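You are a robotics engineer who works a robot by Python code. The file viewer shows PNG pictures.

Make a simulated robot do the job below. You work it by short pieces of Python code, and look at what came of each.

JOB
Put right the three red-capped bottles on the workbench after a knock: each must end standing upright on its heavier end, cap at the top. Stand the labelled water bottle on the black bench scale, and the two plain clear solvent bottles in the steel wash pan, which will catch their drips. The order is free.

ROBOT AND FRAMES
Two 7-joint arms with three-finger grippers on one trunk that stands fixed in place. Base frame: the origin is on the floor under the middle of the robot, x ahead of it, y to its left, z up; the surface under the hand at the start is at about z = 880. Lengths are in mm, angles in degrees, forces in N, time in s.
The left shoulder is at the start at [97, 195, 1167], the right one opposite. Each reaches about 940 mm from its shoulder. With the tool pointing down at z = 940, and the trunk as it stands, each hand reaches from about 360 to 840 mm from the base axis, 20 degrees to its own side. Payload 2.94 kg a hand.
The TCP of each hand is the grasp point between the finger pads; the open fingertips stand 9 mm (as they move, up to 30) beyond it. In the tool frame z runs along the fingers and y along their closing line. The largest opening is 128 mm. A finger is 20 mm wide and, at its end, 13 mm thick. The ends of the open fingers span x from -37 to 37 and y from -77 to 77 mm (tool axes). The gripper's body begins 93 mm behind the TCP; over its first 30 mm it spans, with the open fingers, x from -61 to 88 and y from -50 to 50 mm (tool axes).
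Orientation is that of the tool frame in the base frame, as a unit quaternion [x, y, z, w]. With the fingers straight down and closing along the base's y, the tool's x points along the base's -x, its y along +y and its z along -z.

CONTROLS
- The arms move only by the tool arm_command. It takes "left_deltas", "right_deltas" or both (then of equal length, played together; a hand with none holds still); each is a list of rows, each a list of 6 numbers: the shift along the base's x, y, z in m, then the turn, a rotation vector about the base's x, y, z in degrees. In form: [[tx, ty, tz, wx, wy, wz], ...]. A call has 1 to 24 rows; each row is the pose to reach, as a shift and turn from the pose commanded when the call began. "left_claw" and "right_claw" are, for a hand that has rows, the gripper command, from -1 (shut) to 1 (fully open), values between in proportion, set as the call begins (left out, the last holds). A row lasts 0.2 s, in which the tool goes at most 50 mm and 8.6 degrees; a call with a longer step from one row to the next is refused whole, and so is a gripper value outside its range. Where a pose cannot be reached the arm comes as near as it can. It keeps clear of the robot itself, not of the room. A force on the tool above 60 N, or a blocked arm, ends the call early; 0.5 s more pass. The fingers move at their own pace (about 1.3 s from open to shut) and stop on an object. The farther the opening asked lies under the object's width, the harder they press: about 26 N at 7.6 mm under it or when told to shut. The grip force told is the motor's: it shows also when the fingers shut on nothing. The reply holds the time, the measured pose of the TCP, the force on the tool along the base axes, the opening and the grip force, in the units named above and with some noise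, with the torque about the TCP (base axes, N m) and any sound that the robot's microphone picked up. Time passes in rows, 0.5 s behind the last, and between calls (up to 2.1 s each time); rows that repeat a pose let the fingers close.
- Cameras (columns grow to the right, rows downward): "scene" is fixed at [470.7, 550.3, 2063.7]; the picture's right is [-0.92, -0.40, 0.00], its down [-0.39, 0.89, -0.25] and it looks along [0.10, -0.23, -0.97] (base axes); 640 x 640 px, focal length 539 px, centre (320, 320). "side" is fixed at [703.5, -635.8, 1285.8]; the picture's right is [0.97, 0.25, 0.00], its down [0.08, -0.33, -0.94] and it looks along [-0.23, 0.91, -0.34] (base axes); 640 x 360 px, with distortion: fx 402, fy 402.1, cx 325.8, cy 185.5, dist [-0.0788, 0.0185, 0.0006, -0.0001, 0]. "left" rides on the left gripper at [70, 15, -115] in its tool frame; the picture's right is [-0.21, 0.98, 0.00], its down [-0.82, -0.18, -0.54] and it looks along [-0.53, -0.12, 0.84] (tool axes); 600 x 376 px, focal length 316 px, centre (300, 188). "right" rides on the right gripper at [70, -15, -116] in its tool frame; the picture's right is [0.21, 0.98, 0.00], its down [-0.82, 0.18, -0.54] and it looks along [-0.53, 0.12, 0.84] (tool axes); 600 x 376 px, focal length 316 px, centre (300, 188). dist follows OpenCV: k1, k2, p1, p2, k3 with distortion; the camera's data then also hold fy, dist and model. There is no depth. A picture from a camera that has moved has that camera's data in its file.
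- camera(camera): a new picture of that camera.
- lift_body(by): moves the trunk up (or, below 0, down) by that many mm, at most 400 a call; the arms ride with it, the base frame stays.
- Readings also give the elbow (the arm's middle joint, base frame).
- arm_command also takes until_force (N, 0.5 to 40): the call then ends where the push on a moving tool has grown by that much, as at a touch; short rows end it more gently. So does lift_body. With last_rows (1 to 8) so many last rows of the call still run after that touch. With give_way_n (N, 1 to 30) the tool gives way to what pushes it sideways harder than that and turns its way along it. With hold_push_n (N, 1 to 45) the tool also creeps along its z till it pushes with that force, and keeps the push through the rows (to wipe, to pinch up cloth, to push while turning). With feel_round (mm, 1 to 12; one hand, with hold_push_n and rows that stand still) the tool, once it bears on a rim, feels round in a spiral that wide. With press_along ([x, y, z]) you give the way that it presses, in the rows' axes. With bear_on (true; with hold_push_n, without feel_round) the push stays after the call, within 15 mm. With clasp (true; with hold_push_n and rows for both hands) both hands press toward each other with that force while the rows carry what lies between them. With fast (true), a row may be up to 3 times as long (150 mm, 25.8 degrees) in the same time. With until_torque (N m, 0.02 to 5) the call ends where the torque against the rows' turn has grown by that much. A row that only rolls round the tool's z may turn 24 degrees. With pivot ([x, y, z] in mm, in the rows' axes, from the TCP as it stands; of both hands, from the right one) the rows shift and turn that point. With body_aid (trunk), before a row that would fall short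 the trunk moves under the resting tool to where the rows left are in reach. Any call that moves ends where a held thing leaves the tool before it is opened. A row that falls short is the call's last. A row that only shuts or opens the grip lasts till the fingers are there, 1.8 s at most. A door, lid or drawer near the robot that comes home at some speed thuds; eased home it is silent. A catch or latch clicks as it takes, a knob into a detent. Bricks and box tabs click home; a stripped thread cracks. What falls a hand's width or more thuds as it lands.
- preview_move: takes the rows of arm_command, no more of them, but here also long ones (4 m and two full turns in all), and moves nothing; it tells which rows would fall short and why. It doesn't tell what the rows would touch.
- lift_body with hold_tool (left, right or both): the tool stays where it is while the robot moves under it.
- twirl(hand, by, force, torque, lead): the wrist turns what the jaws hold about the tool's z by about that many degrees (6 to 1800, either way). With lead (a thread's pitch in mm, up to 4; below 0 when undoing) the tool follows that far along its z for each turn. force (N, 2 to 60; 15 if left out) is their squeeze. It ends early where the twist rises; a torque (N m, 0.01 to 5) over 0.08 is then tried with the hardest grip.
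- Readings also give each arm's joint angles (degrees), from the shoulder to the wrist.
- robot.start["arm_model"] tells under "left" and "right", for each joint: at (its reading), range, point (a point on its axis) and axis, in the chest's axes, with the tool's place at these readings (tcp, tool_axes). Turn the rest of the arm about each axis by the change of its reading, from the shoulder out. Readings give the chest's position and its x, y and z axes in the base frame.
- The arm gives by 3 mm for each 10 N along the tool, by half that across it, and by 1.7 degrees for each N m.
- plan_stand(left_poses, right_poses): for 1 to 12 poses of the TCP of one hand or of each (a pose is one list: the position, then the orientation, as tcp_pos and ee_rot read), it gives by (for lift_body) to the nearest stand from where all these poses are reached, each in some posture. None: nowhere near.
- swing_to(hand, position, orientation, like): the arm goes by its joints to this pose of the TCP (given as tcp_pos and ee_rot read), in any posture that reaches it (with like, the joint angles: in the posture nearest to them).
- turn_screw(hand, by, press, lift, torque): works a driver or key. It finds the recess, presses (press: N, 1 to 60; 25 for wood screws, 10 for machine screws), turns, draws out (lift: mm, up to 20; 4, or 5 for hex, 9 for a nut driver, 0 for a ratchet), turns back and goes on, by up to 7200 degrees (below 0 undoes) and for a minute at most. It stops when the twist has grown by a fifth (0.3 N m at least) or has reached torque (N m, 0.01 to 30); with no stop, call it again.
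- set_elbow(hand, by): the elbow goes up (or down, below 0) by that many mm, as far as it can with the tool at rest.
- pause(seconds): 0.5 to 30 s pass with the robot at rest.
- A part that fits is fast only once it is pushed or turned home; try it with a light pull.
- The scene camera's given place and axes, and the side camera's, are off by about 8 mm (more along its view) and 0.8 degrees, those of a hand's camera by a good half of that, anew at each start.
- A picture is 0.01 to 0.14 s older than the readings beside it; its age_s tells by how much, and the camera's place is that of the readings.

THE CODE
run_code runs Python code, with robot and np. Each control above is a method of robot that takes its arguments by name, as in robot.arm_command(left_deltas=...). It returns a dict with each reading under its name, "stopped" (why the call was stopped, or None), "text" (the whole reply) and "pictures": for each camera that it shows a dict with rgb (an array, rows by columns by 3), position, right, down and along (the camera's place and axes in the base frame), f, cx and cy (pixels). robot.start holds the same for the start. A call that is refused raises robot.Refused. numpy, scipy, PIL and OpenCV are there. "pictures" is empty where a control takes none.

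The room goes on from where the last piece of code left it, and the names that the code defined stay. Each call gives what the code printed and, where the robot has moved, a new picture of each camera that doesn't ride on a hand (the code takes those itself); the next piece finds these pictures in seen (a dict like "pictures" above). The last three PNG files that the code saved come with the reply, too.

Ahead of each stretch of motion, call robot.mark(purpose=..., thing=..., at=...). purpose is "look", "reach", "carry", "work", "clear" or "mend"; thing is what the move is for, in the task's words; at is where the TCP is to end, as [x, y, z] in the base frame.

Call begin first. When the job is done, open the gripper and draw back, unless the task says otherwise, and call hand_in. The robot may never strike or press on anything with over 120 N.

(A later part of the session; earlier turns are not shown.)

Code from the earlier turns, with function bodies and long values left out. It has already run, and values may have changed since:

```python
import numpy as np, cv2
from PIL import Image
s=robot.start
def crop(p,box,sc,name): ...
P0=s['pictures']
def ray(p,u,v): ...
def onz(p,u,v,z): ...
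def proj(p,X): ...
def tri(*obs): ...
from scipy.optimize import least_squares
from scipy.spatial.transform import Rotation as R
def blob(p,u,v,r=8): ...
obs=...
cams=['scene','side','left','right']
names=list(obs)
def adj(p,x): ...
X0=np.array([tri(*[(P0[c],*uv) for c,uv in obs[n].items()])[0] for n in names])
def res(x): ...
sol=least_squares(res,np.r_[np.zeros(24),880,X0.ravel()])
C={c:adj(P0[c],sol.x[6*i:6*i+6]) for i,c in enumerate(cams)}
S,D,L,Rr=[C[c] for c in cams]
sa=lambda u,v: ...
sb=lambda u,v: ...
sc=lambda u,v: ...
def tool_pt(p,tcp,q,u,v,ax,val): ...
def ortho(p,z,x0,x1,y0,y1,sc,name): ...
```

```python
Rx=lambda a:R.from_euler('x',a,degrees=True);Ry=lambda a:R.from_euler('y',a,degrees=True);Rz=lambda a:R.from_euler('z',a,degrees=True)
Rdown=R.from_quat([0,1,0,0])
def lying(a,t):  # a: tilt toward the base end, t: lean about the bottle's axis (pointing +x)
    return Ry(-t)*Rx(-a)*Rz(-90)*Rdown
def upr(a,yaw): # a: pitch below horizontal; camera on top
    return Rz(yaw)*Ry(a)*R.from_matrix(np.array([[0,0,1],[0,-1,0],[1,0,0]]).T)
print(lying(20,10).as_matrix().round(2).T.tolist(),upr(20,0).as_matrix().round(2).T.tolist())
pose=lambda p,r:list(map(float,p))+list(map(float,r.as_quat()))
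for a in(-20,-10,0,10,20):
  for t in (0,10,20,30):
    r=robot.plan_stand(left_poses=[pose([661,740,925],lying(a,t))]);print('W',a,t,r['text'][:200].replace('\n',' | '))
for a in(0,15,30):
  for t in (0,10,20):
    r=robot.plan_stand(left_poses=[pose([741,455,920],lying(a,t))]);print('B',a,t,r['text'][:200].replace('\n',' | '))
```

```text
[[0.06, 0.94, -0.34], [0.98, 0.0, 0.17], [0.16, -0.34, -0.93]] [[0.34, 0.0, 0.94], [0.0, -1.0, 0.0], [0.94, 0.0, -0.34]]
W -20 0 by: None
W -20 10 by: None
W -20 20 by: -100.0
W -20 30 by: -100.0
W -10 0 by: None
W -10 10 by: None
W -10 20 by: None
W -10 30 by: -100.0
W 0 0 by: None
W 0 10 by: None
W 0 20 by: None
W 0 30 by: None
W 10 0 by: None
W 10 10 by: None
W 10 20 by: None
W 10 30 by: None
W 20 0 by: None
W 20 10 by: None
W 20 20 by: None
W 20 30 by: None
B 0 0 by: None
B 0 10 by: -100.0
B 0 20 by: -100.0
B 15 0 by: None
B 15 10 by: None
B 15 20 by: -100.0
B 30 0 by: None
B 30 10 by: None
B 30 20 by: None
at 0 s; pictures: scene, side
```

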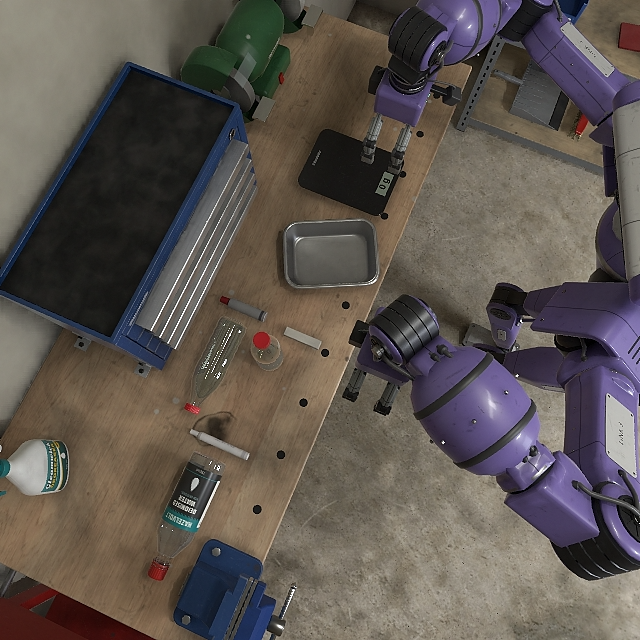

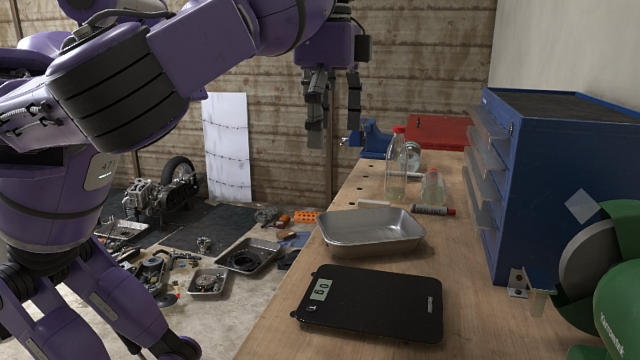

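```python
def rows_from(p0,r0,poses):
    return [list(map(float,(np.array(p)-p0)/1000))+list(map(float,np.degrees((r*r0.inv()).as_rotvec()))) for p,r in poses]
p0=np.array(s['left_tcp_pos']);r0=R.from_quat(s['left_ee_rot'])
print(robot.plan_stand(left_poses=[pose([500,300,1000],Rdown)]))
for a,t,y in [(-20,20,740),(-10,20,740),(-10,20,720),(-10,25,720),(0,25,720),(0,30,720),(-15,15,720),(-20,10,720),(-30,0,720)]:
    r=robot.preview_move(left_deltas=rows_from(p0,r0,[([600,680,1050],lying(a,t)),([661,y,925],lying(a,t))]))
    w=np.array([661,y,925])-238*lying(a,t).apply([0,0,1])
    print(a,t,y,round(np.linalg.norm(w-[97,195,1167])),r['text'].replace('\n',' | '))
```

```text
{'stopped': None, 'text': 'by: 0.0', 'by': 0.0, 'pictures': {}}
-20 20 740 674 every row is in reach
-10 20 740 699 every row is in reach
-10 20 720 684 every row is in reach
-10 25 720 672 every row is in reach
0 25 720 701 every row is in reach
0 30 720 689 every row is in reach
-15 15 720 685 every row is in reach
-20 10 720 688 every row is in reach
-30 0 720 696 every row is in reach
at 0 s; pictures: scene, side
```

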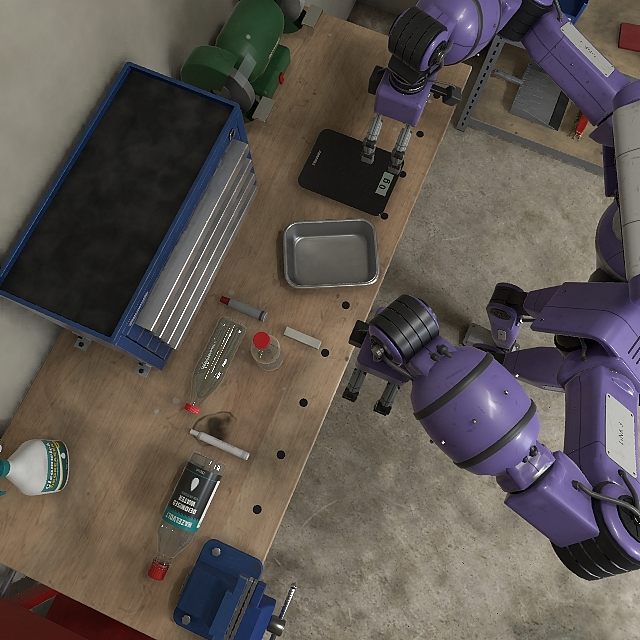

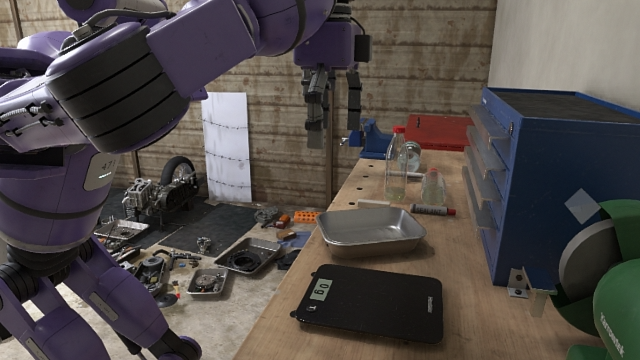

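```python
for a,t,y in [(0,20,720),(0,20,740),(0,25,740),(0,15,740),(0,10,740),(0,0,740),(10,20,740),(20,0,740)]:
    r=robot.preview_move(left_deltas=rows_from(p0,r0,[([560,600,1050],lying(a,t)),([661,y,925],lying(a,t))]))
    w=np.array([661,y,925])-238*lying(a,t).apply([0,0,1])
    print(a,t,y,round(np.linalg.norm(w-[97,195,1167])),r['text'].replace('\n',' | '))
print(r)
```

```text
0 20 720 713 left hand would fall short: row 2 (row 2: the arm is stretched; short by 10.0 mm and 0.0 degrees; no clear posture reaches the last pose from here; it does with the tool turned by [10.0, -11.0, 4.0] degrees about the base axes; with body_aid the robot looks for a place from which the rows are in reach)
0 20 740 728 left hand would fall short: row 2 (row 2: the arm is stretched; short by 29.0 mm and 0.0 degrees; no clear posture reaches the last pose from here; it does with the tool turned by [28.0, 0.0, 10.0] degrees about the base axes; with body_aid the robot looks for a place from which the rows are in reach)
0 25 740 716 left hand would fall short: row 2 (row 2: the arm is stretched; short by 14.0 mm and 0.0 degrees; no clear posture reaches the last pose from here; it does with the tool turned by [27.0, 0.0, 13.0] degrees about the base axes; with body_aid the robot looks for a place from which the rows are in reach)
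0 15 740 741 left hand would fall short: row 2 (row 2: the arm would meet the robot's body; short by 47.0 mm and 0.0 degrees; no clear posture reaches the last pose from here; it does with the tool turned by [20.0, -21.0, 5.0] degrees about the base axes; with body_aid the robot looks for a place from which the rows are in reach)
0 10 740 755 left hand would fall short: row 2 (row 2: the arm is stretched; short by 65.0 mm and 0.0 degrees; no clear posture reaches the last pose from here; it does with the tool turned by [21.0, -21.0, 4.0] degrees about the base axes; with body_aid the robot looks for a place from which the rows are in reach)
0 0 740 784 left hand would fall short: row 2 (row 2: the arm would meet the robot's body; short by 109.0 mm and 0.0 degrees; no clear posture reaches the last pose from here; with body_aid the robot looks for a place from which the rows are in reach)
10 20 740 760 left hand would fall short: row 2 (row 2: the arm is stretched; short by 70.0 mm and 0.0 degrees; no clear posture reaches the last pose from here; it does with the tool turned by [19.0, -21.0, 11.0] degrees about the base axes; with body_aid the robot looks for a place from which the rows are in reach)
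20 0 740 843 left hand would fall short: row 2 (row 2: the arm would meet the robot's body; short by 189.0 mm and 0.0 degrees; no clear posture reaches the last pose from here; with body_aid the robot looks for a place from which the rows are in reach)
{'stopped': None, 'text': "left hand would fall short: row 2 (row 2: the arm would meet the robot's body; short by 189.0 mm and 0.0 degrees; no clear posture reaches the last pose from here; with body_aid the robot looks for a place from which the rows are in reach)", 'left hand would fall short': "row 2 (row 2: the arm would meet the robot's body; short by 189.0 mm and 0.0 degrees; no clear posture reaches the last pose from here; with body_aid the robot looks for a place from which the rows are in reach)", 'pictures': {}}
at 0 s; pictures: scene, side
```

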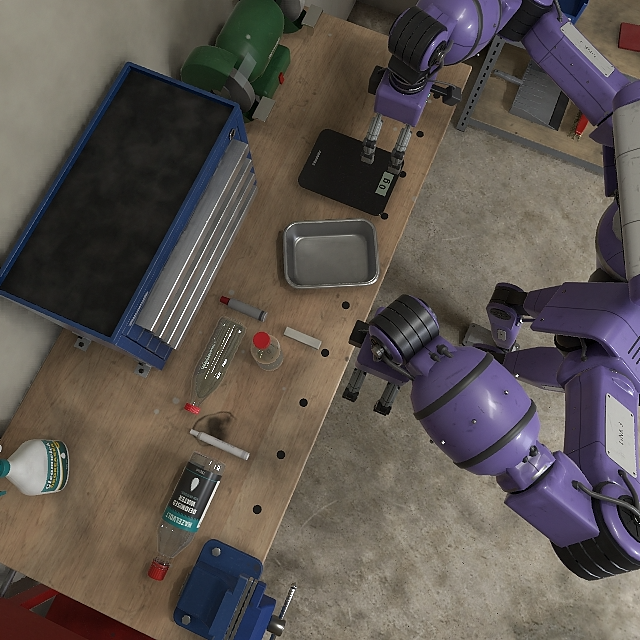

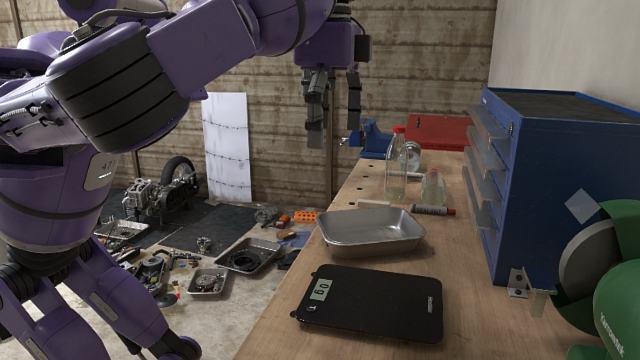

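```python
import time
t0=time.time()
for zw in (800,900,1000,1067,1167,1270,1330):
    lo,hi=650,950;b=None
    for i in range(6):
        m=(lo+hi)/2
        rr=upr(30,0)
        r=robot.plan_stand(left_poses=[pose(np.array([m,195,zw])+238*rr.apply([0,0,1]),rr)])
        if r['by'] is None or r['by']=='None': hi=m
        else: lo=m;b=r['by']
    print(zw,lo,b,round(time.time()-t0))
```

```text
800 776.5625 -200.0 1
900 757.8125 -100.0 2
1000 753.125 -100.0 3
1067 753.125 0.0 4
1167 739.0625 0.0 4
1270 734.375 100.0 5
1330 729.6875 100.0 6
at 0 s; pictures: scene, side
```

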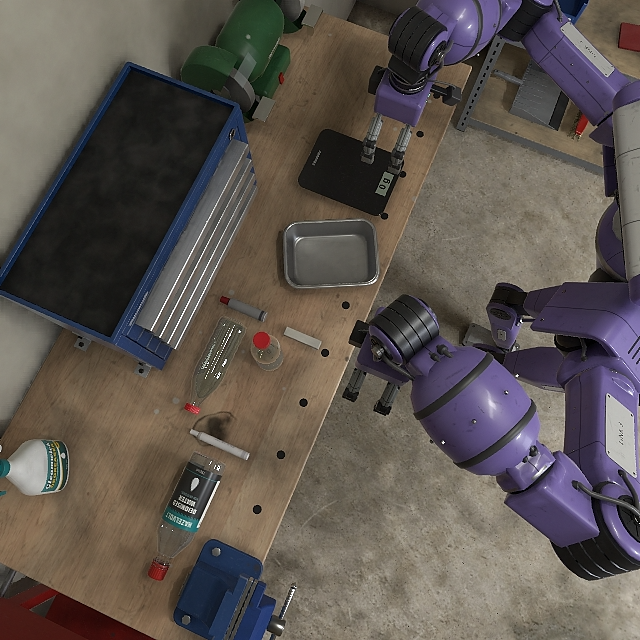

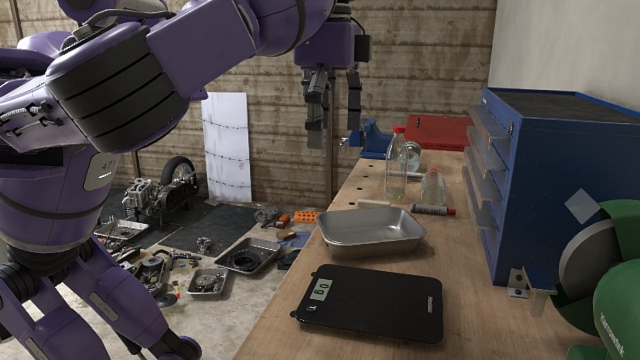

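```python
from scipy.spatial.transform import Slerp
def overlay(p,base,axis,prof,box,scl,name):
    im=np.array(Image.fromarray(p['rgb']).crop(box).resize(((box[2]-box[0])*scl,(box[3]-box[1])*scl),Image.BICUBIC))
    for b,ax,pr in zip(base,axis,prof):
        ax=np.array(ax,float);ax/=np.linalg.norm(ax)
        for k,(h,r) in enumerate(pr):
            c=np.array(b)+h*ax;n=np.cross(ax,c-p['position']);n/=np.linalg.norm(n);m=np.cross(ax,n)
            for th in (np.linspace(0,2*np.pi,24,endpoint=False) if k in(0,len(pr)-1) else (0,np.pi)):
                uv=(proj(p,c+r*(np.cos(th)*n+np.sin(th)*m))-box[:2])*scl
                cv2.circle(im,(int(uv[0]),int(uv[1])),2,(0,255,255),-1)
    Image.fromarray(im).save(name)
pA=[(4,29),(20,30),(50,30),(80,30),(100,30),(120,30),(140,30),(186,16),(200,16)]
pB=[(4,31),(20,32.5),(50,32.5),(80,32.5),(100,32.5),(120,32.5),(140,32.5),(200,16),(214,16)]
pW=[(4,35),(20,37.5),(50,37.5),(80,37.5),(100,37.5),(120,37.5),(140,37.5),(230,17),(250,17)]
bs=[(639,404.7,880),(741.5,365,912.5),(662,646,917.5)];axs=[(0,0,1),(0,1,0),(-0.012,1,0)]
overlay(D,bs,axs,[pA,pB,pW],(360,115,460,215),10,'a.png')
overlay(L,bs,axs,[pA,pB,pW],(320,150,600,330),5,'b.png')
overlay(S,bs,axs,[pA,pB,pW],(130,300,300,600),5,'c.png')
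RB=lying(10,15);RW=lying(-9,24)
seq=[([639,402,1130],Rdown),([639,402,1000],Rdown),([639,402,1080],Rdown),([646,152,1080],Rdown),([646,152,1002],Rdown),([646,152,1130],Rdown),
 ([700,470,1050],RB),([738,452,926],RB),([690,460,1050],RB),([560,250,1050],upr(10,10)),([568,128,1050],upr(10,0)),([554,128,968],upr(10,0)),([470,128,1000],upr(10,0))]
print(robot.preview_move(left_deltas=rows_from(p0,r0,seq))['text'])
seq=[([600,680,1050],RW),([655,744,931],RW),([600,690,1060],RW),([480,400,1080],upr(-9,30)),([460,130,1080],upr(-9,-20)),([520,-60,1050],upr(-9,-20)),([635,-80,1000],upr(-9,-15))]
print(robot.preview_move(left_deltas=rows_from(p0,r0,seq))['text'])
seq=[([600,680,1050],RW),([655,744,931],RW),([600,690,1060],RW),([600,400,1230],upr(-9,30)),([620,130,1230],upr(-9,0)),([635,-80,1200],upr(-9,-15)),([635,-80,1000],upr(-9,-15))]
print(robot.preview_move(left_deltas=rows_from(p0,r0,seq))['text'])
```

```text
left hand would fall short: row 4, 5, 6, 7, 12, 13 (row 4: joint 2 at its end (1 is at the shoulder); short by 81.0 mm and 0.0 degrees; the last pose is in reach with the trunk moved by 100.0 mm; with body_aid the robot looks for a place from which the rows are in reach)
left hand would fall short: row 4, 5, 6, 7 (row 4: joint 2, 4 at its end (1 is at the shoulder); short by 61.0 mm and 20.0 degrees; another posture of the arm reaches the last pose; with body_aid the robot looks for a place from which the rows are in reach)
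left hand would fall short: row 6 (row 6: the arm would meet the other arm; short by 180.0 mm and 296.0 degrees; another posture of the arm reaches the last pose; with body_aid the robot looks for a place from which the rows are in reach)
at 0 s; pictures: scene, side, a.png, b.png, c.png
```

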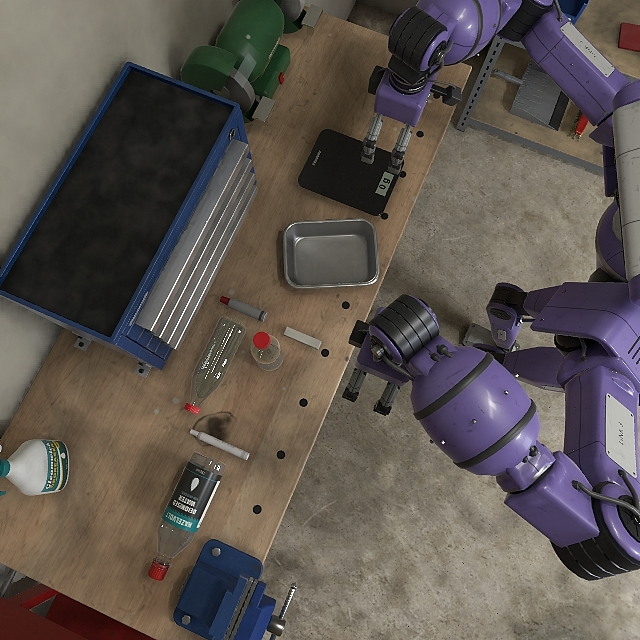

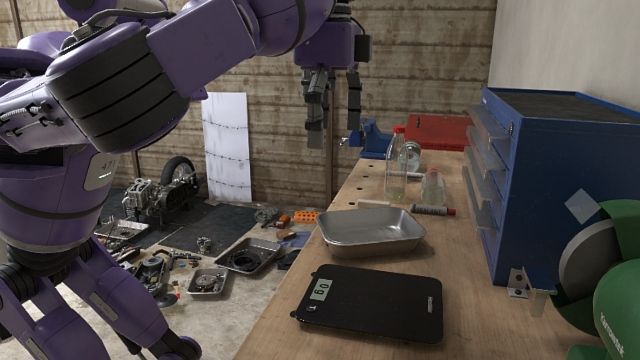

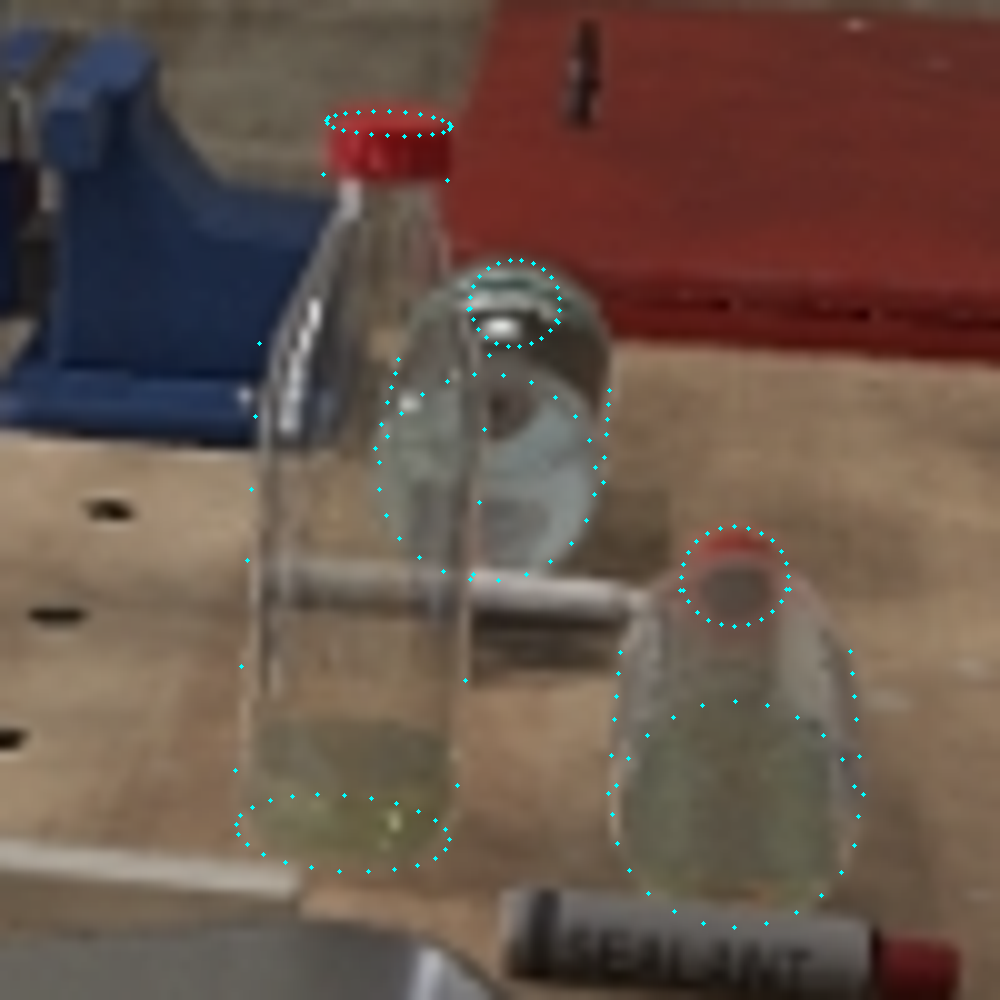

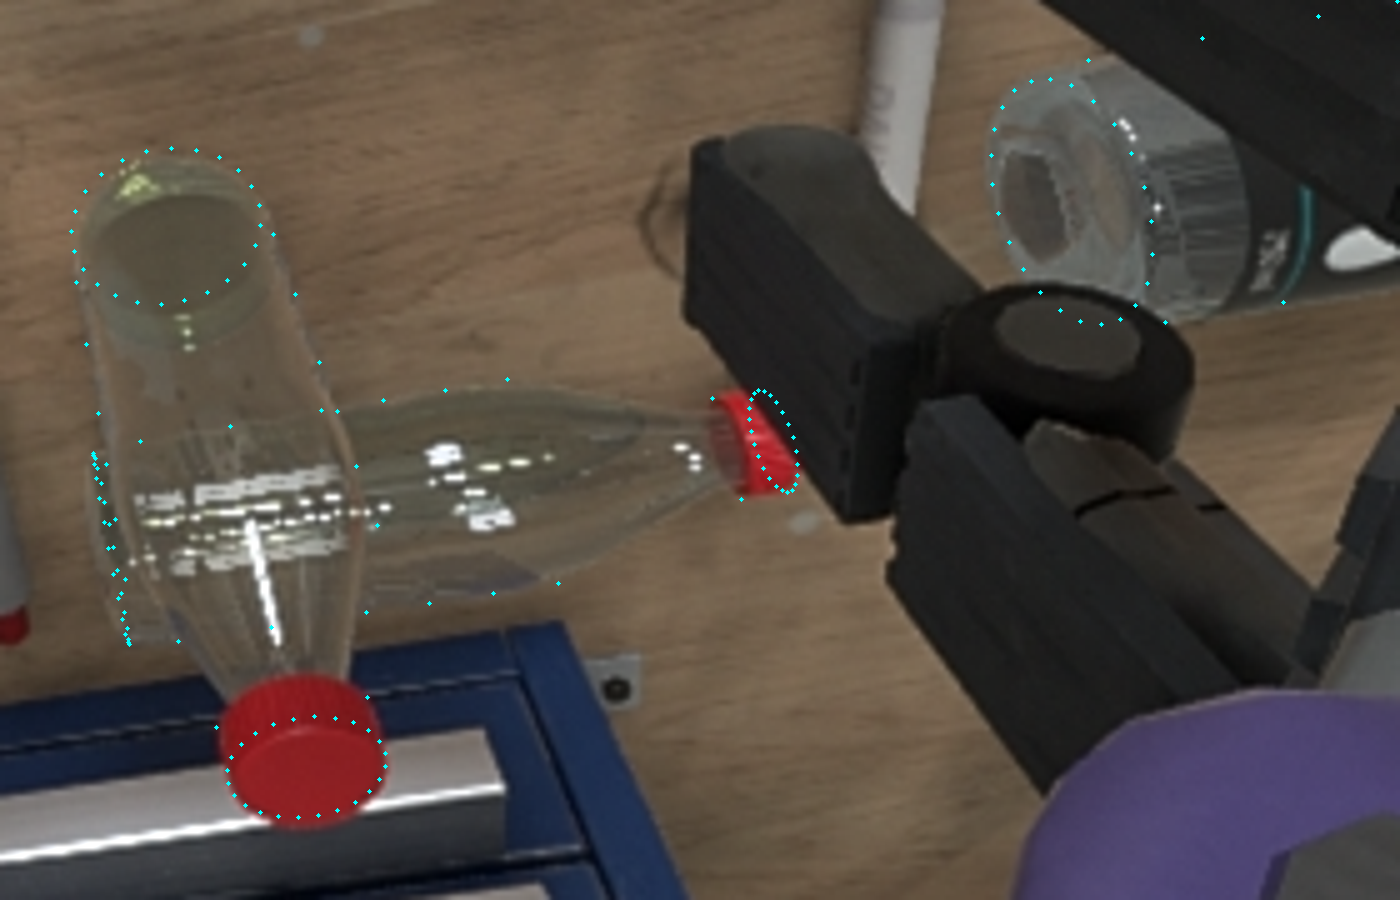

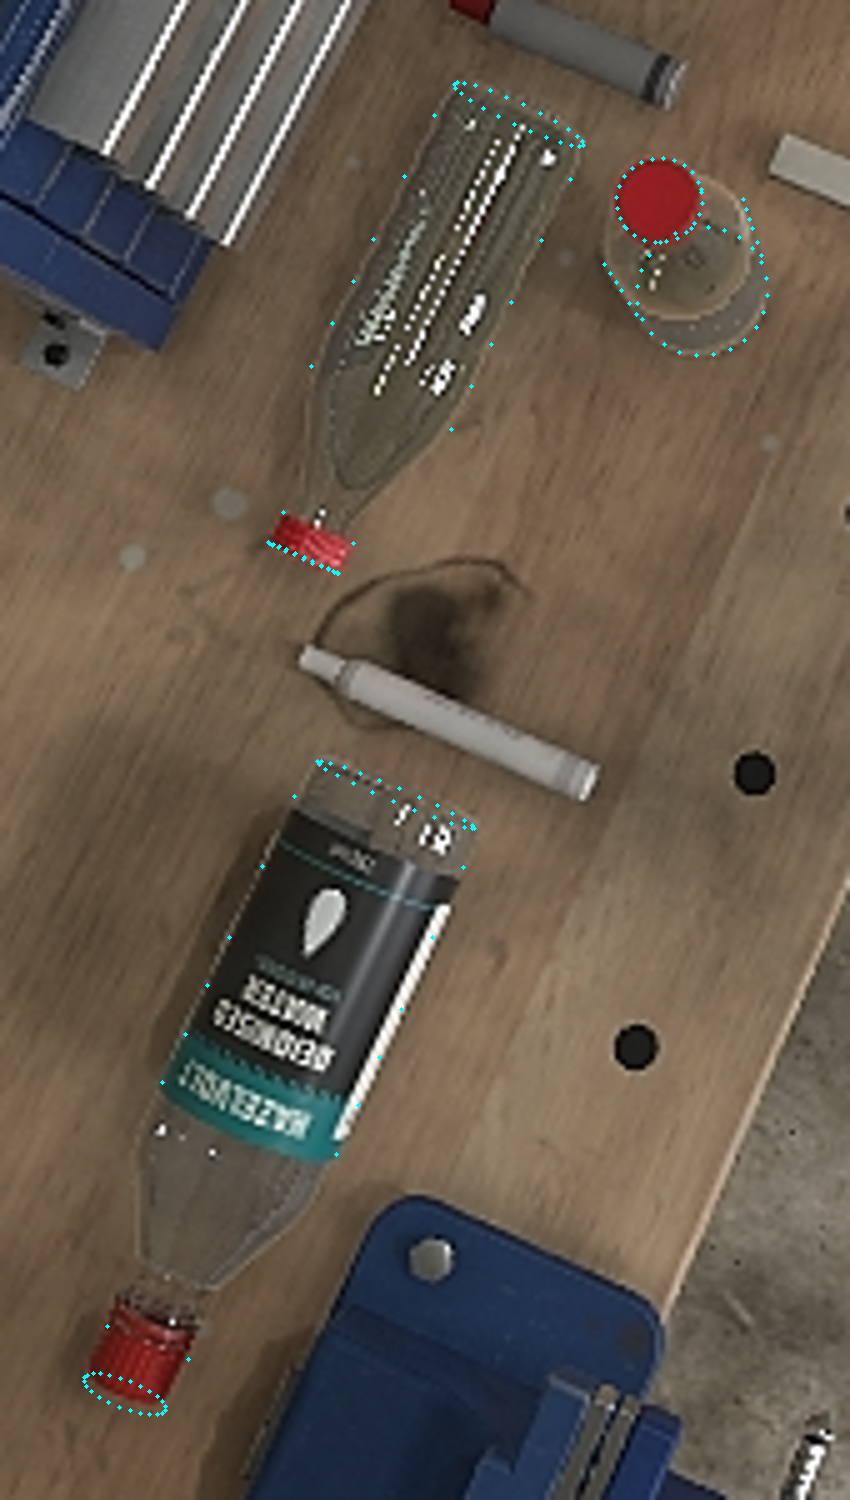

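```python
AM=s['arm_model']
def rod(a,t):
    K=np.array([[0,-a[2],a[1]],[a[2],0,-a[0]],[-a[1],a[0],0]]);return np.eye(3)+np.sin(t)*K+(1-np.cos(t))*K@K
CH=[np.array(s['chest position']),np.array(s['chest axes']).T]
def fk(q,h='left',dz=0):
    m=AM[h];Rm=CH[1].copy();t=CH[0]+[0,0,dz];pts=[];axs=[]
    for i in range(7):
        a=np.array(m['axis'][i]);a=a/np.linalg.norm(a);p=np.array(m['point'][i])
        pts.append(Rm@p+t);axs.append(Rm@a)
        Ri=rod(a,np.radians(q[i]-m['at'][i]));t=t+Rm@(p-Ri@p);Rm=Rm@Ri
    return Rm@np.array(m['tcp'])+t,Rm@np.array(m['tool_axes']).T,np.array(pts),np.array(axs)
def swivel(pts,h='left'):
    n=pts[5]-pts[1];n/=np.linalg.norm(n);e=pts[3]-pts[1];dn=np.array([0,0,-1.]);dn-=n*(dn@n);dn/=np.linalg.norm(dn);o=np.cross(n,dn)
    return np.degrees(np.arctan2(e@o,e@dn))*(1 if h=='left' else -1)
def ik(p,r,sw,q0,h='left',dz=0):
    lim=np.array(AM[h]['range'])
    def f(q):
        P,M,pts,_=fk(q,h,dz)
        return np.r_[P-p,200*R.from_matrix(M@r.as_matrix().T).as_rotvec(),2*((swivel(pts,h)-sw+180)%360-180)]
    so=least_squares(f,np.clip(q0,lim[:,0]+.1,lim[:,1]-.1),bounds=(lim[:,0],lim[:,1]),max_nfev=40)
    return so.x,so.cost
q0=np.array(s['left_joint angles']);P,M,pts,_=fk(q0);print(P,pts,swivel(pts))
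rng=np.random.default_rng(0)
def allik(p,r,h='left',sws=(30,60,90,120),dz=0):
    lim=np.array(AM[h]['range'])
    for sw in sws:
        found=[]
        for k in range(10):
            q,c=ik(np.array(p,float),r,sw,rng.uniform(lim[:,0]*.8,lim[:,1]*.8),h,dz)
            if c<1 and not any(np.abs(q-f).max()<3 for f in found): found.append(q)
        for q in found: print('  sw',sw,q.round(),'elbow',fk(q,h,dz)[2][3].round())
for n,p,r in [('A pick',[639,402,1000],Rdown),('A place',[646,152,1002],Rdown),('B pick',[738,452,926],RB),('B place',[554,128,968],upr(10,0)),('W pick',[655,744,931],RW),('W place',[635,-80,1000],upr(-9,-15))]:
    print(n);allik(p,r)
```

```text
[ 422.1  368.3 1171.1] [[  76.2  125.8 1167.9]
 [  97.4  195.6 1167.4]
 [  93.   287.4 1226.4]
 [ 112.3  497.3 1373. ]
 [ 218.5  471.5 1397.5]
 [ 422.   368.4 1409.1]
 [ 422.1  368.4 1354.1]] 108.48209091753888
A pick
  sw 60 [  77.   69.  -17.   79.   71. -114.   18.] elbow [ 335.  469. 1108.]
  sw 60 [  77.   69.  -17.   79. -109.  115. -162.] elbow [ 335.  469. 1108.]
  sw 90 [ 97.  84. -59.  80.  94. -94.  21.] elbow [ 315.  490. 1209.]
  sw 120 [ 141.   83. -124.   80.  116.  -74.   15.] elbow [ 316.  460. 1317.]
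  sw 120 [ -43.  137.   61.   69.  -62.   77. -168.] elbow [ 309.  443. 1297.]
A place
  sw 90 [112.  64. -69.  89.  94. -94.  51.] elbow [ 411.  392. 1213.]
  sw 120 [ 140.   64. -113.   89.  115.  -72.   45.] elbow [ 397.  362. 1329.]
  sw 120 [ 140.   64. -113.   89.  -65.   72. -135.] elbow [ 397.  362. 1329.]
B pick
  sw 30 [  76.   52.    8.   56. -134.  100.   80.] elbow [ 369.  409. 1044.]
  sw 30 [  76.   52.    8.   56.   46. -100. -100.] elbow [ 369.  409. 1044.]
  sw 60 [  78.   65.  -20.   56. -107.   88.   88.] elbow [ 347.  454. 1094.]
  sw 60 [ 78.  65. -20.  56.  73. -88. -92.] elbow [ 347.  454. 1094.]
  sw 90 [ 91.  76. -58.  56. -81.  73.  89.] elbow [ 341.  471. 1163.]
  sw 90 [ 91.  76. -58.  56.  99. -73. -91.] elbow [ 341.  471. 1163.]
  sw 120 [ 116.   78. -107.   57.  128.  -59.  -98.] elbow [ 353.  456. 1236.]
  sw 120 [ 116.   78. -107.   57.  -52.   59.   82.] elbow [ 353.  456. 1236.]
B place
  sw 30 [  30.   30.  -23.  142.  -27.  -68. -135.] elbow [134. 350. 836.]
  sw 30 [ 30.  30. -23. 142. 153.  68.  45.] elbow [134. 350. 836.]
  sw 60 [ 45.  53. -42. 143. 152.  82.  72.] elbow [230. 445. 935.]
  sw 60 [  45.   53.  -42.  143.  -28.  -82. -108.] elbow [230. 445. 935.]
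  sw 90 [ 76.  68. -78. 144. -24. -95. -82.] elbow [ 331.  460. 1070.]
  sw 90 [ 76.  68. -78. 144. 156.  95.  98.] elbow [ 332.  460. 1070.]
  sw 120 [ 115.   63. -122.  143.  -15. -105.  -53.] elbow [ 413.  390. 1201.]
  sw 120 [ 114.   63. -122.  143.  164.  105.  126.] elbow [ 412.  392. 1198.]
W pick
  sw 30 [  70.   68.   19.   34. -141.   79.   53.] elbow [ 311.  484. 1095.]
  sw 30 [  70.   68.   19.   34.   39.  -79. -127.] elbow [ 311.  484. 1095.]
  sw 60 [  69.   76.   -9.   34. -114.   72.   59.] elbow [ 293.  502. 1121.]
  sw 60 [  69.   76.   -9.   34.   66.  -72. -122.] elbow [ 292.  502. 1121.]
  sw 90 [  76.   84.  -44.   34.   94.  -63. -120.] elbow [ 286.  510. 1158.]
  sw 90 [ 76.  84. -44.  34. -86.  63.  60.] elbow [ 286.  510. 1158.]
  sw 120 [ 96.  87. -91.  35. -56.  54.  57.] elbow [ 295.  504. 1198.]
W place
  sw 30 [ 51.  20. -40. 115. 130.  49.  64.] elbow [253. 255. 842.]
  sw 30 [  51.   20.  -40.  115.  -50.  -49. -116.] elbow [253. 255. 842.]
  sw 60 [ 69.  36. -62. 115. 134.  69.  84.] elbow [353. 312. 933.]
  sw 60 [ 69.  36. -62. 115. -46. -69. -96.] elbow [353. 312. 933.]
  sw 90 [ 94.  42. -90. 116. -37. -87. -75.] elbow [ 433.  304. 1058.]
  sw 90 [ 94.  42. -90. 116. 143.  87. 105.] elbow [ 433.  304. 1058.]
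  sw 120 [ 119.   36. -117.  115.  -22. -100.  -52.] elbow [ 471.  231. 1181.]
  sw 120 [ 119.   36. -117.  115.  158.  100.  128.] elbow [ 471.  231. 1181.]
at 0 s; pictures: none, as the robot has not moved
```

```python
from scipy.interpolate import CubicSpline
from scipy.spatial.transform import RotationSpline
from scipy.ndimage import gaussian_filter1d
def path(wps,v=42,w=7.5,blend=25,ease=(True,True),slow_end=0,slow_start=0):
    """polyline through (pos,rot) waypoints with rounded corners, eased rows"""
    Ps=np.array([p for p,r in wps],float);Rs=R.concatenate([r for p,r in wps])
    dl=np.maximum(np.linalg.norm(np.diff(Ps,axis=0),axis=1),np.degrees((Rs[1:]*Rs[:-1].inv()).magnitude())*v/w)+1e-6
    u=np.r_[0,np.cumsum(dl)];n=max(int(u[-1]),4)+1;uu=np.linspace(0,u[-1],n)
    Pd=np.stack([np.interp(uu,u,Ps[:,i]) for i in range(3)],1);Q=Slerp(u,Rs)(np.clip(uu,0,u[-1])).as_quat()
    for i in range(1,n):
        if Q[i]@Q[i-1]<0:Q[i]*=-1
    X=np.c_[Pd,Q];m=n-1
    Xe=np.r_[2*X[0]-X[m:0:-1],X,2*X[-1]-X[-2::-1]]
    X=gaussian_filter1d(Xe,min(blend,m/4.1),axis=0)[m:m+n]
    Rd=R.from_quat(X[:,3:])
    c=np.maximum(np.linalg.norm(np.diff(X[:,:3],axis=0),axis=1)/v,np.degrees((Rd[1:]*Rd[:-1].inv()).magnitude())/w)
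    cc=np.cumsum(c)-c/2;T=c.sum();sp=np.ones_like(c)
    if ease[0]: sp=np.minimum(sp,np.sqrt(2*(slow_start or .5)*cc))
    if ease[1]: sp=np.minimum(sp,np.sqrt(2*(slow_end or .4)*(T-cc)))
    t=np.r_[0,np.cumsum(c/sp)];N=int(np.ceil(t[-1]));tt=np.linspace(0,t[-1],N+1)[1:]
    Y=np.stack([np.interp(tt,t,X[:,i]) for i in range(7)],1)
    out=[(y[:3],R.from_quat(y[3:])) for y in Y];out[-1]=(Ps[-1],Rs[-1]);return out
def boxpts(x,y,z,st=8):
    g=np.meshgrid(*[np.linspace(a,b,max(2,int((b-a)/st)+1)) for a,b in(x,y,z)]);return np.stack(g,-1).reshape(-1,3)
def tipz(g): return 30-(57.15-np.sqrt(57.15**2-((g-39.4)/2)**2))
def grip_pts(g):
    h=g/2;t=tipz(g);P=[]
    for x,sg in(((-10,10),-1),((17,37),1),((-37,-17),1)):
        P.append(boxpts(x,sorted((sg*h,sg*(h+13))),(t-28,t)))
        P.append(boxpts(x,sorted((sg*h,sg*(h+21))),(-90,t-28)))
    P.append(boxpts((-45,45),(-50,50),(-290,-93),12));P.append(boxpts((-61,-45),(-25,25),(-150,-98)));P.append(boxpts((45,92),(-15,45),(-140,-98)))
    return np.concatenate(P)
def sbox(P,lo,hi):
    d=np.maximum(np.array(lo)-P,P-np.array(hi));return np.linalg.norm(np.maximum(d,0),axis=1)+np.minimum(d.max(1),0)
def scyl(P,b,ax,Lh,r):
    ax=np.array(ax,float);Q=P-b;h=Q@ax;rad=np.linalg.norm(Q-np.outer(h,ax),axis=1)
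    d=np.c_[rad-r,np.maximum(-h,h-Lh)];return np.linalg.norm(np.maximum(d,0),axis=1)+np.minimum(d.max(1),0)
PU=np.array([.9,.436,0]);PV=np.array([-.436,.9,0]);PC=np.array([606,140.5,0])
def span(P):
    u=np.abs((P-PC)@PU);v=np.abs((P-PC)@PV);z=np.clip(P[:,2],883,926);e=(z-883)/43*17
    d=np.c_[u-(86-20),v-(62-20)];d2=np.linalg.norm(np.maximum(d,0),axis=1)+np.minimum(d.max(1),0)-20-e
    return np.hypot(d2,P[:,2]-z)-2
OB=dict(bench=lambda P:sbox(P,(479,-600,800),(1150,1000,880)),
 box=lambda P:np.minimum(sbox(P,(811,55,935),(850,478,1140)),sbox(P,(836,20,880),(1150,528,1185))),
 vise=lambda P:np.minimum.reduce([sbox(P,(475,785,880),(600,975,903)),sbox(P,(480,828,880),(602,935,965)),sbox(P,(380,805,900),(535,950,1030))]),
 scale=lambda P:sbox(P,(540,-170,880),(757,2,899)),pan=span,
 small=lambda P:np.minimum.reduce([sbox(P,(588,604,880),(730,626,898)),sbox(P,(545,325,880),(635,347,897)),sbox(P,(683,314,880),(800,338,902))]),
 A=lambda P:scyl(P,(640,405,880),(0,0,1),202,29),B=lambda P:scyl(P,(741.5,365,912.5),(0,1,0),215,32.5),W=lambda P:scyl(P,(661,647,917.5),(0,1,0),250,37.5))
def bottle_pts(b,ax,prof):
    ax=np.array(ax,float);n=np.cross(ax,[1,0,0]);n/=np.linalg.norm(n);m=np.cross(ax,n);pr=np.array(prof)
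    return np.array([np.array(b)+h*ax+np.interp(h,pr[:,0],pr[:,1])*(np.cos(t)*n+np.sin(t)*m) for h in np.linspace(0,pr[-1,0],20) for t in np.linspace(0,6.28,20)])
def clear(ps,g,held=None,skip=()):
    out={}
    for nm,G in(('hand',grip_pts(g)),('held',held)):
        if G is None: continue
        for k,f in OB.items():
            if k in skip: continue
            ds=[f(r.apply(G)+p).min() for p,r in ps]
            if min(ds)<60: out[nm+'-'+k]=(round(float(min(ds))),int(np.argmin(ds)))
    wd=[np.linalg.norm(p-238*r.apply([0,0,1])-[97,195,1167]) for p,r in ps]
    print(len(ps),'rows; wrist',round(min(wd)),round(max(wd)),out)
ez=np.array([0,0,1.])
RW=lying(-10,24);gW=np.array([661,749,917.5]);tW=gW-15*RW.apply(ez)
preW=tW-75*RW.apply(ez)
m1=path([(p0,r0),(preW-50*RW.apply(ez),RW),(preW,RW)]);clear(m1,92)
m2=path([(preW,RW),(tW,RW)]);clear(m2,92);clear([(tW,RW)],75)
heldW=RW.inv().apply(bottle_pts((661,647,917.5),(0,1,0),pW)-tW)
RWp=upr(-10,-15);tWp=np.array([650,-84,898.5+102])-15*RWp.apply(ez)
wp3=[(tW,RW),(tW+[-25,-25,95],RW),([520,480,1085],upr(-10,5)),([515,340,1075],upr(-10,-15)),([590,150,1070],upr(-10,-15)),(tWp+[0,0,60],RWp),(tWp+[0,0,15],RWp)]
m3=path(wp3);clear(m3,75,heldW,('W',))
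RA=upr(5,-20);tA=np.array([640,405,965])-14*RA.apply(ez)
wp4=[(tWp,RWp),(tWp-75*Rz(-15).apply([1,0,0])+[0,0,15],RWp),([570,60,1030],upr(-5,-25)),([570,250,1020],upr(0,-25)),([520,350,1000],RA),(tA-100*RA.apply(ez),RA),(tA,RA)]
clear(path(wp4),95,None,('W',))
pr0=np.array(s['right_tcp_pos']);rr0=R.from_quat(s['right_ee_rot'])
seq=[(preW-50*RW.apply(ez),RW)]+wp3+wp4
print(robot.preview_move(left_deltas=rows_from(p0,r0,seq),right_deltas=rows_from(pr0,rr0,[([430,-370,1170],rr0)]*len(seq)))['text'])
```

```text
16 rows; wrist 443 661 {'hand-vise': (58, 15), 'hand-W': (37, 15)}
4 rows; wrist 664 689 {'hand-bench': (4, 3), 'hand-vise': (27, 3), 'hand-W': (9, 3)}
1 rows; wrist 689 689 {'hand-bench': (4, 0), 'hand-vise': (30, 0), 'hand-W': (0, 0)}
33 rows; wrist 288 685 {'hand-bench': (16, 0), 'hand-vise': (31, 0), 'hand-scale': (33, 32), 'hand-pan': (47, 32), 'hand-A': (56, 16), 'held-bench': (11, 0), 'held-vise': (22, 1), 'held-scale': (14, 32), 'held-pan': (37, 27), 'held-small': (18, 0), 'held-A': (42, 18)}
18 rows; wrist 302 463 {'hand-bench': (34, 17), 'hand-scale': (23, 0), 'hand-pan': (31, 4), 'hand-small': (30, 17), 'hand-A': (19, 16), 'hand-B': (52, 17)}
left hand would fall short: row 5 (row 5: the arm would meet the robot's body; short by 108.0 mm and 267.0 degrees; another posture of the arm reaches the last pose; with body_aid the robot looks for a place from which the rows are in reach)
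at 0 s; pictures: scene, side
```

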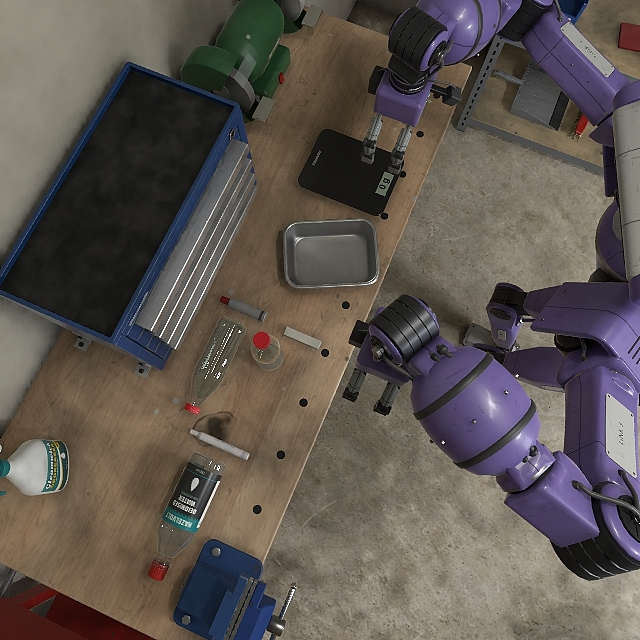

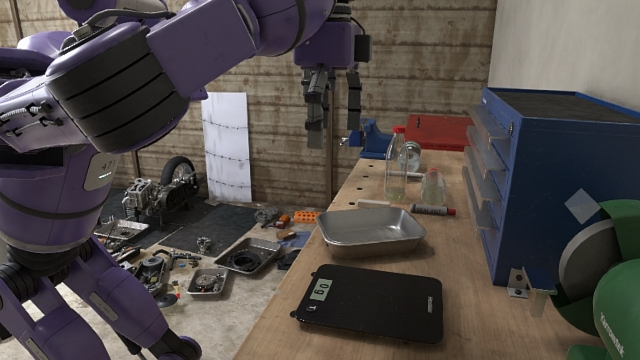

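```python
def sub(ps,n):
    idx=np.unique(np.linspace(0,len(ps)-1,min(n,len(ps))).round().astype(int));return [ps[i] for i in idx]
def pv(seq):
    print('   ',robot.preview_move(left_deltas=rows_from(p0,r0,seq),right_deltas=rows_from(pr0,rr0,[([430,-370,1170],rr0)]*len(seq)))['text'])
V={}
V[1]=[(tW,RW),(tW+[-25,-25,95],RW),([530,440,1070],upr(-10,-20)),([540,320,1065],upr(-10,-28)),([620,150,1060],upr(-10,-22)),(tWp+[0,0,55],RWp),(tWp+[0,0,15],RWp)]
V[2]=[(tW,RW),(tW+[-25,-25,95],RW),([610,440,1225],upr(-10,15)),([630,300,1220],upr(-10,0)),(tWp+[0,0,60],RWp),(tWp+[0,0,15],RWp)]
sl=Slerp([0,1],R.concatenate([RW,RWp]))
V[3]=[(tW,RW),(tW+[-25,-25,95],RW),([590,500,1190],sl(.35)),([600,330,1190],sl(.6)),([630,50,1090],RWp),(tWp+[0,0,55],RWp),(tWp+[0,0,15],RWp)]
V[4]=[(tW,RW),(tW+[-25,-25,95],RW),([520,520,1100],sl(.3)),([520,330,1110],sl(.55)),([630,50,1080],RWp),(tWp+[0,0,55],RWp),(tWp+[0,0,15],RWp)]
for k,w in V.items():
    m=path(w);print(k);clear(m,75,heldW,('W',));pv([(preW-50*RW.apply(ez),RW),(tW,RW)]+sub(m,20))
```

```text
1
33 rows; wrist 336 684 {'hand-bench': (16, 0), 'hand-vise': (31, 0), 'hand-scale': (33, 32), 'hand-pan': (43, 27), 'hand-A': (29, 19), 'held-bench': (12, 0), 'held-vise': (22, 1), 'held-scale': (14, 32), 'held-pan': (30, 27), 'held-small': (18, 0), 'held-A': (27, 18)}
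    left hand would fall short: row 9 (row 9: the arm would meet the robot's body; short by 17.0 mm and 7.0 degrees; another posture of the arm reaches the last pose; with body_aid the robot looks for a place from which the rows are in reach)
2
32 rows; wrist 303 685 {'hand-bench': (16, 0), 'hand-vise': (31, 0), 'hand-scale': (33, 31), 'hand-pan': (47, 31), 'held-bench': (11, 0), 'held-vise': (22, 1), 'held-scale': (14, 31), 'held-small': (18, 0), 'held-A': (16, 13)}
    left hand would fall short: row 15 (row 15: the arm would meet the robot's body; short by 59.0 mm and 258.0 degrees; another posture of the arm reaches the last pose; with body_aid the robot looks for a place from which the rows are in reach)
3
27 rows; wrist 278 685 {'hand-bench': (15, 0), 'hand-vise': (31, 0), 'hand-scale': (33, 26), 'hand-pan': (47, 26), 'held-bench': (11, 0), 'held-vise': (22, 1), 'held-scale': (14, 26), 'held-pan': (58, 22), 'held-small': (18, 0), 'held-A': (24, 10)}
    left hand would fall short: row 18 (row 18: the arm would meet the robot's body; short by 56.0 mm and 242.0 degrees; another posture of the arm reaches the last pose; with body_aid the robot looks for a place from which the rows are in reach)
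4
26 rows; wrist 219 684 {'hand-bench': (16, 0), 'hand-vise': (31, 0), 'hand-scale': (33, 25), 'hand-pan': (47, 25), 'hand-A': (50, 9), 'held-bench': (11, 0), 'held-vise': (22, 1), 'held-scale': (14, 25), 'held-pan': (50, 20), 'held-small': (18, 0), 'held-A': (41, 11)}
    left hand would fall short: row 11, 12, 13, 14, 15, 16, 17, 18, 19, 20, 21, 22 (row 11: joint 2, 4 at its end (1 is at the shoulder); short by 19.0 mm and 3.0 degrees; another posture of the arm reaches the last pose; with body_aid the robot looks for a place from which the rows are in reach)
at 0 s; pictures: scene, side
```

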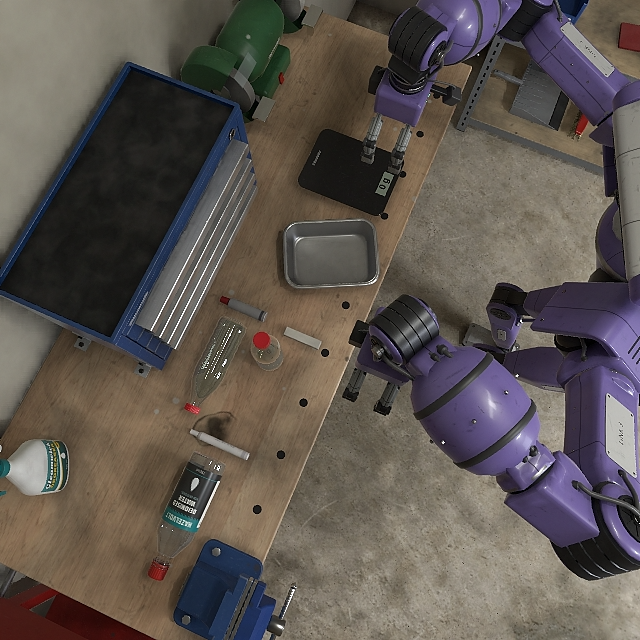

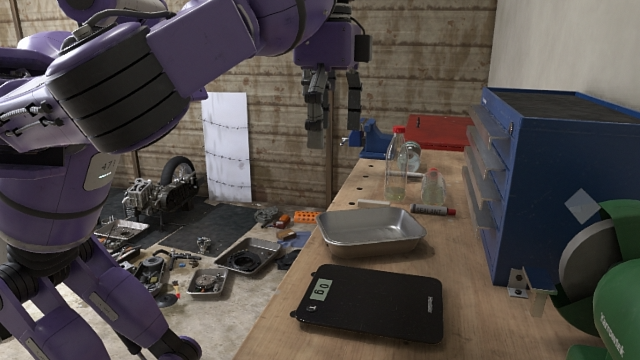

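```python
def dls(q,ps,h='left',show=True,every=2):
    q=np.array(q,float);lim=np.array(AM[h]['range']);out=[]
    for k,(p,r) in enumerate(ps):
        for it in range(60):
            P,M,pts,axs=fk(q,h);e=np.r_[(p-P)/1000,.3*R.from_matrix(r.as_matrix()@M.T).as_rotvec()]
            if np.linalg.norm(e)<1e-4:break
            e*=min(1,.01/np.linalg.norm(e))
            J=np.r_[np.cross(axs,(P-pts)/1000).T,.3*axs.T]
            q=np.clip(q+np.degrees(J.T@np.linalg.solve(J@J.T+1e-5*np.eye(6),e)),lim[:,0],lim[:,1])
        out.append(q.copy())
        if show and (k%every==0 or k==len(ps)-1):print(k,q.round(),'sw',round(swivel(pts,h)),'el',pts[3].round(),'wr',pts[5].round())
    return out
o=dls(q0,m1+m2,every=4)
print('V1');dls(o[-1],path(V[1]),every=3)
qg,_=ik(preW,RW,65,[69,76,-9,34,66,-72,-122]);print(qg)
print('V1 from swung');o=dls(qg,m2+path(V[1]),every=3)
for f in np.linspace(0,1,7):
    P,M,pts,_=fk(q0+(qg-q0)*f);print(P.round(),M[:,2].round(2))
```

```text
0 [ 60. 128. -15. 112. 126. -93.  24.] sw 108 el [ 113.  499. 1371.] wr [ 424.  374. 1407.]
4 [ 62. 123. -26. 103. 111. -88. -12.] sw 107 el [ 127.  514. 1344.] wr [ 457.  451. 1366.]
8 [ 62. 118. -35.  90. 102. -76. -51.] sw 108 el [ 145.  527. 1315.] wr [ 482.  546. 1319.]
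12 [ 63. 105. -36.  65.  99. -68. -97.] sw 101 el [ 190.  540. 1249.] wr [ 505.  659. 1267.]
16 [  69.   93.  -37.   49.   93.  -66. -111.] sw 92 el [ 238.  532. 1191.] wr [ 534.  694. 1202.]
19 [  74.   83.  -39.   35.   89.  -63. -119.] sw 86 el [ 284.  510. 1153.] wr [ 560.  705. 1145.]
V1
0 [  73.   85.  -39.   38.   90.  -64. -117.] sw 87 el [ 275.  515. 1159.] wr [ 557.  702. 1157.]
3 [  59.  105.  -36.   68.   99.  -55. -105.] sw 104 el [ 189.  541. 1242.] wr [ 508.  652. 1231.]
6 [ 45. 124. -47.  95.  90. -16. -89.] sw 133 el [ 141.  514. 1341.] wr [ 436.  587. 1194.]
9 [ 94. 126. -93. 112.   4. -16. -31.] sw 122 el [  77.  533. 1304.] wr [ 376.  544. 1147.]
12 [ 129.  133. -126.  118.  -47.  -19.  -13.] sw 112 el [  27.  541. 1240.] wr [ 333.  523. 1098.]
15 [ 145.  141. -142.  118.  -97.  -23.   10.] sw 104 el [  -1.  536. 1182.] wr [ 311.  517. 1055.]
18 [ 141.  133. -147.  119. -112.  -41.    9.] sw 114 el [  32.  545. 1207.] wr [ 315.  500. 1028.]
21 [ 133.  113. -147.  129.  -88.  -54.  -16.] sw 127 el [ 149.  545. 1255.] wr [ 345.  398. 1023.]
24 [ 129.   85. -141.  133.  -58.  -74.  -35.] sw 133 el [ 312.  479. 1272.] wr [ 391.  270. 1019.]
27 [ 126.   62. -128.  131.  -36.  -90.  -47.] sw 128 el [ 417.  373. 1251.] wr [ 405.  132. 1016.]
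30 [ 123.   41. -116.  121.  -21.  -99.  -54.] sw 120 el [ 466.  253. 1214.] wr [ 409.   -5. 1005.]
32 [ 119.   37. -117.  116.  -22. -100.  -53.] sw 120 el [ 471.  233. 1187.] wr [409. -20. 972.]
[  57.7   83.7   -1.3   50.5   69.4  -78.5 -112.3]
V1 from swung
0 [  59.   83.   -2.   49.   69.  -78. -113.] sw 64 el [ 249.  527. 1136.] wr [ 534.  694. 1202.]
3 [  69.   76.   -8.   35.   64.  -72. -121.] sw 59 el [ 291.  502. 1119.] wr [ 560.  705. 1145.]
6 [  59.   84.   -2.   53.   69.  -79. -111.] sw 65 el [ 244.  529. 1143.] wr [ 535.  680. 1225.]
9 [  19.   84.   29.   86.   66.  -65. -105.] sw 72 el [ 137.  557. 1122.] wr [ 459.  606. 1208.]
12 [   7.   71.   40.  105.   54.  -53. -112.] sw 67 el [  72.  549. 1062.] wr [ 394.  556. 1163.]
15 [   0.   62.   42.  115.   48.  -35. -125.] sw 65 el [  20.  529. 1023.] wr [ 345.  528. 1114.]
18 [  -9.   61.   39.  118.   49.  -10. -140.] sw 74 el [ -20.  526. 1037.] wr [ 316.  518. 1068.]
21 [ -16.   66.   33.  117.   42.   16. -146.] sw 86 el [ -25.  538. 1078.] wr [ 309.  518. 1034.]
24 [  -5.   65.   22.  125.   39.   11. -153.] sw 80 el [   9.  534. 1038.] wr [ 332.  437. 1024.]
27 [  20.   44.    8.  132.   29.  -16. -162.] sw 49 el [ 91. 448. 898.] wr [ 375.  312. 1021.]
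30 [  34.   21.   -4.  131.    8.  -31. -167.] sw 20 el [158. 300. 821.] wr [ 404.  178. 1017.]
33 [  39.   -3.  -14.  124.  -15.  -33. -172.] sw -3 el [159. 144. 810.] wr [ 408.   39. 1013.]
36 [  36.  -13.  -16.  114.  -26.  -22. -171.] sw -15 el [128.  86. 819.] wr [409. -20. 972.]
[ 422.  368. 1171.] [ 0. -0. -1.]
[ 495.  414. 1185.] [ 0.2 -0.  -1. ]
[ 555.  472. 1189.] [ 0.3 -0.  -0.9]
[ 599.  540. 1176.] [ 0.4  0.  -0.9]
[ 627.  611. 1141.] [ 0.5  0.1 -0.9]
[ 636.  679. 1081.] [ 0.5  0.1 -0.9]
[625. 733. 998.] [ 0.4  0.2 -0.9]
at 0 s; pictures: none, as the robot has not moved
```

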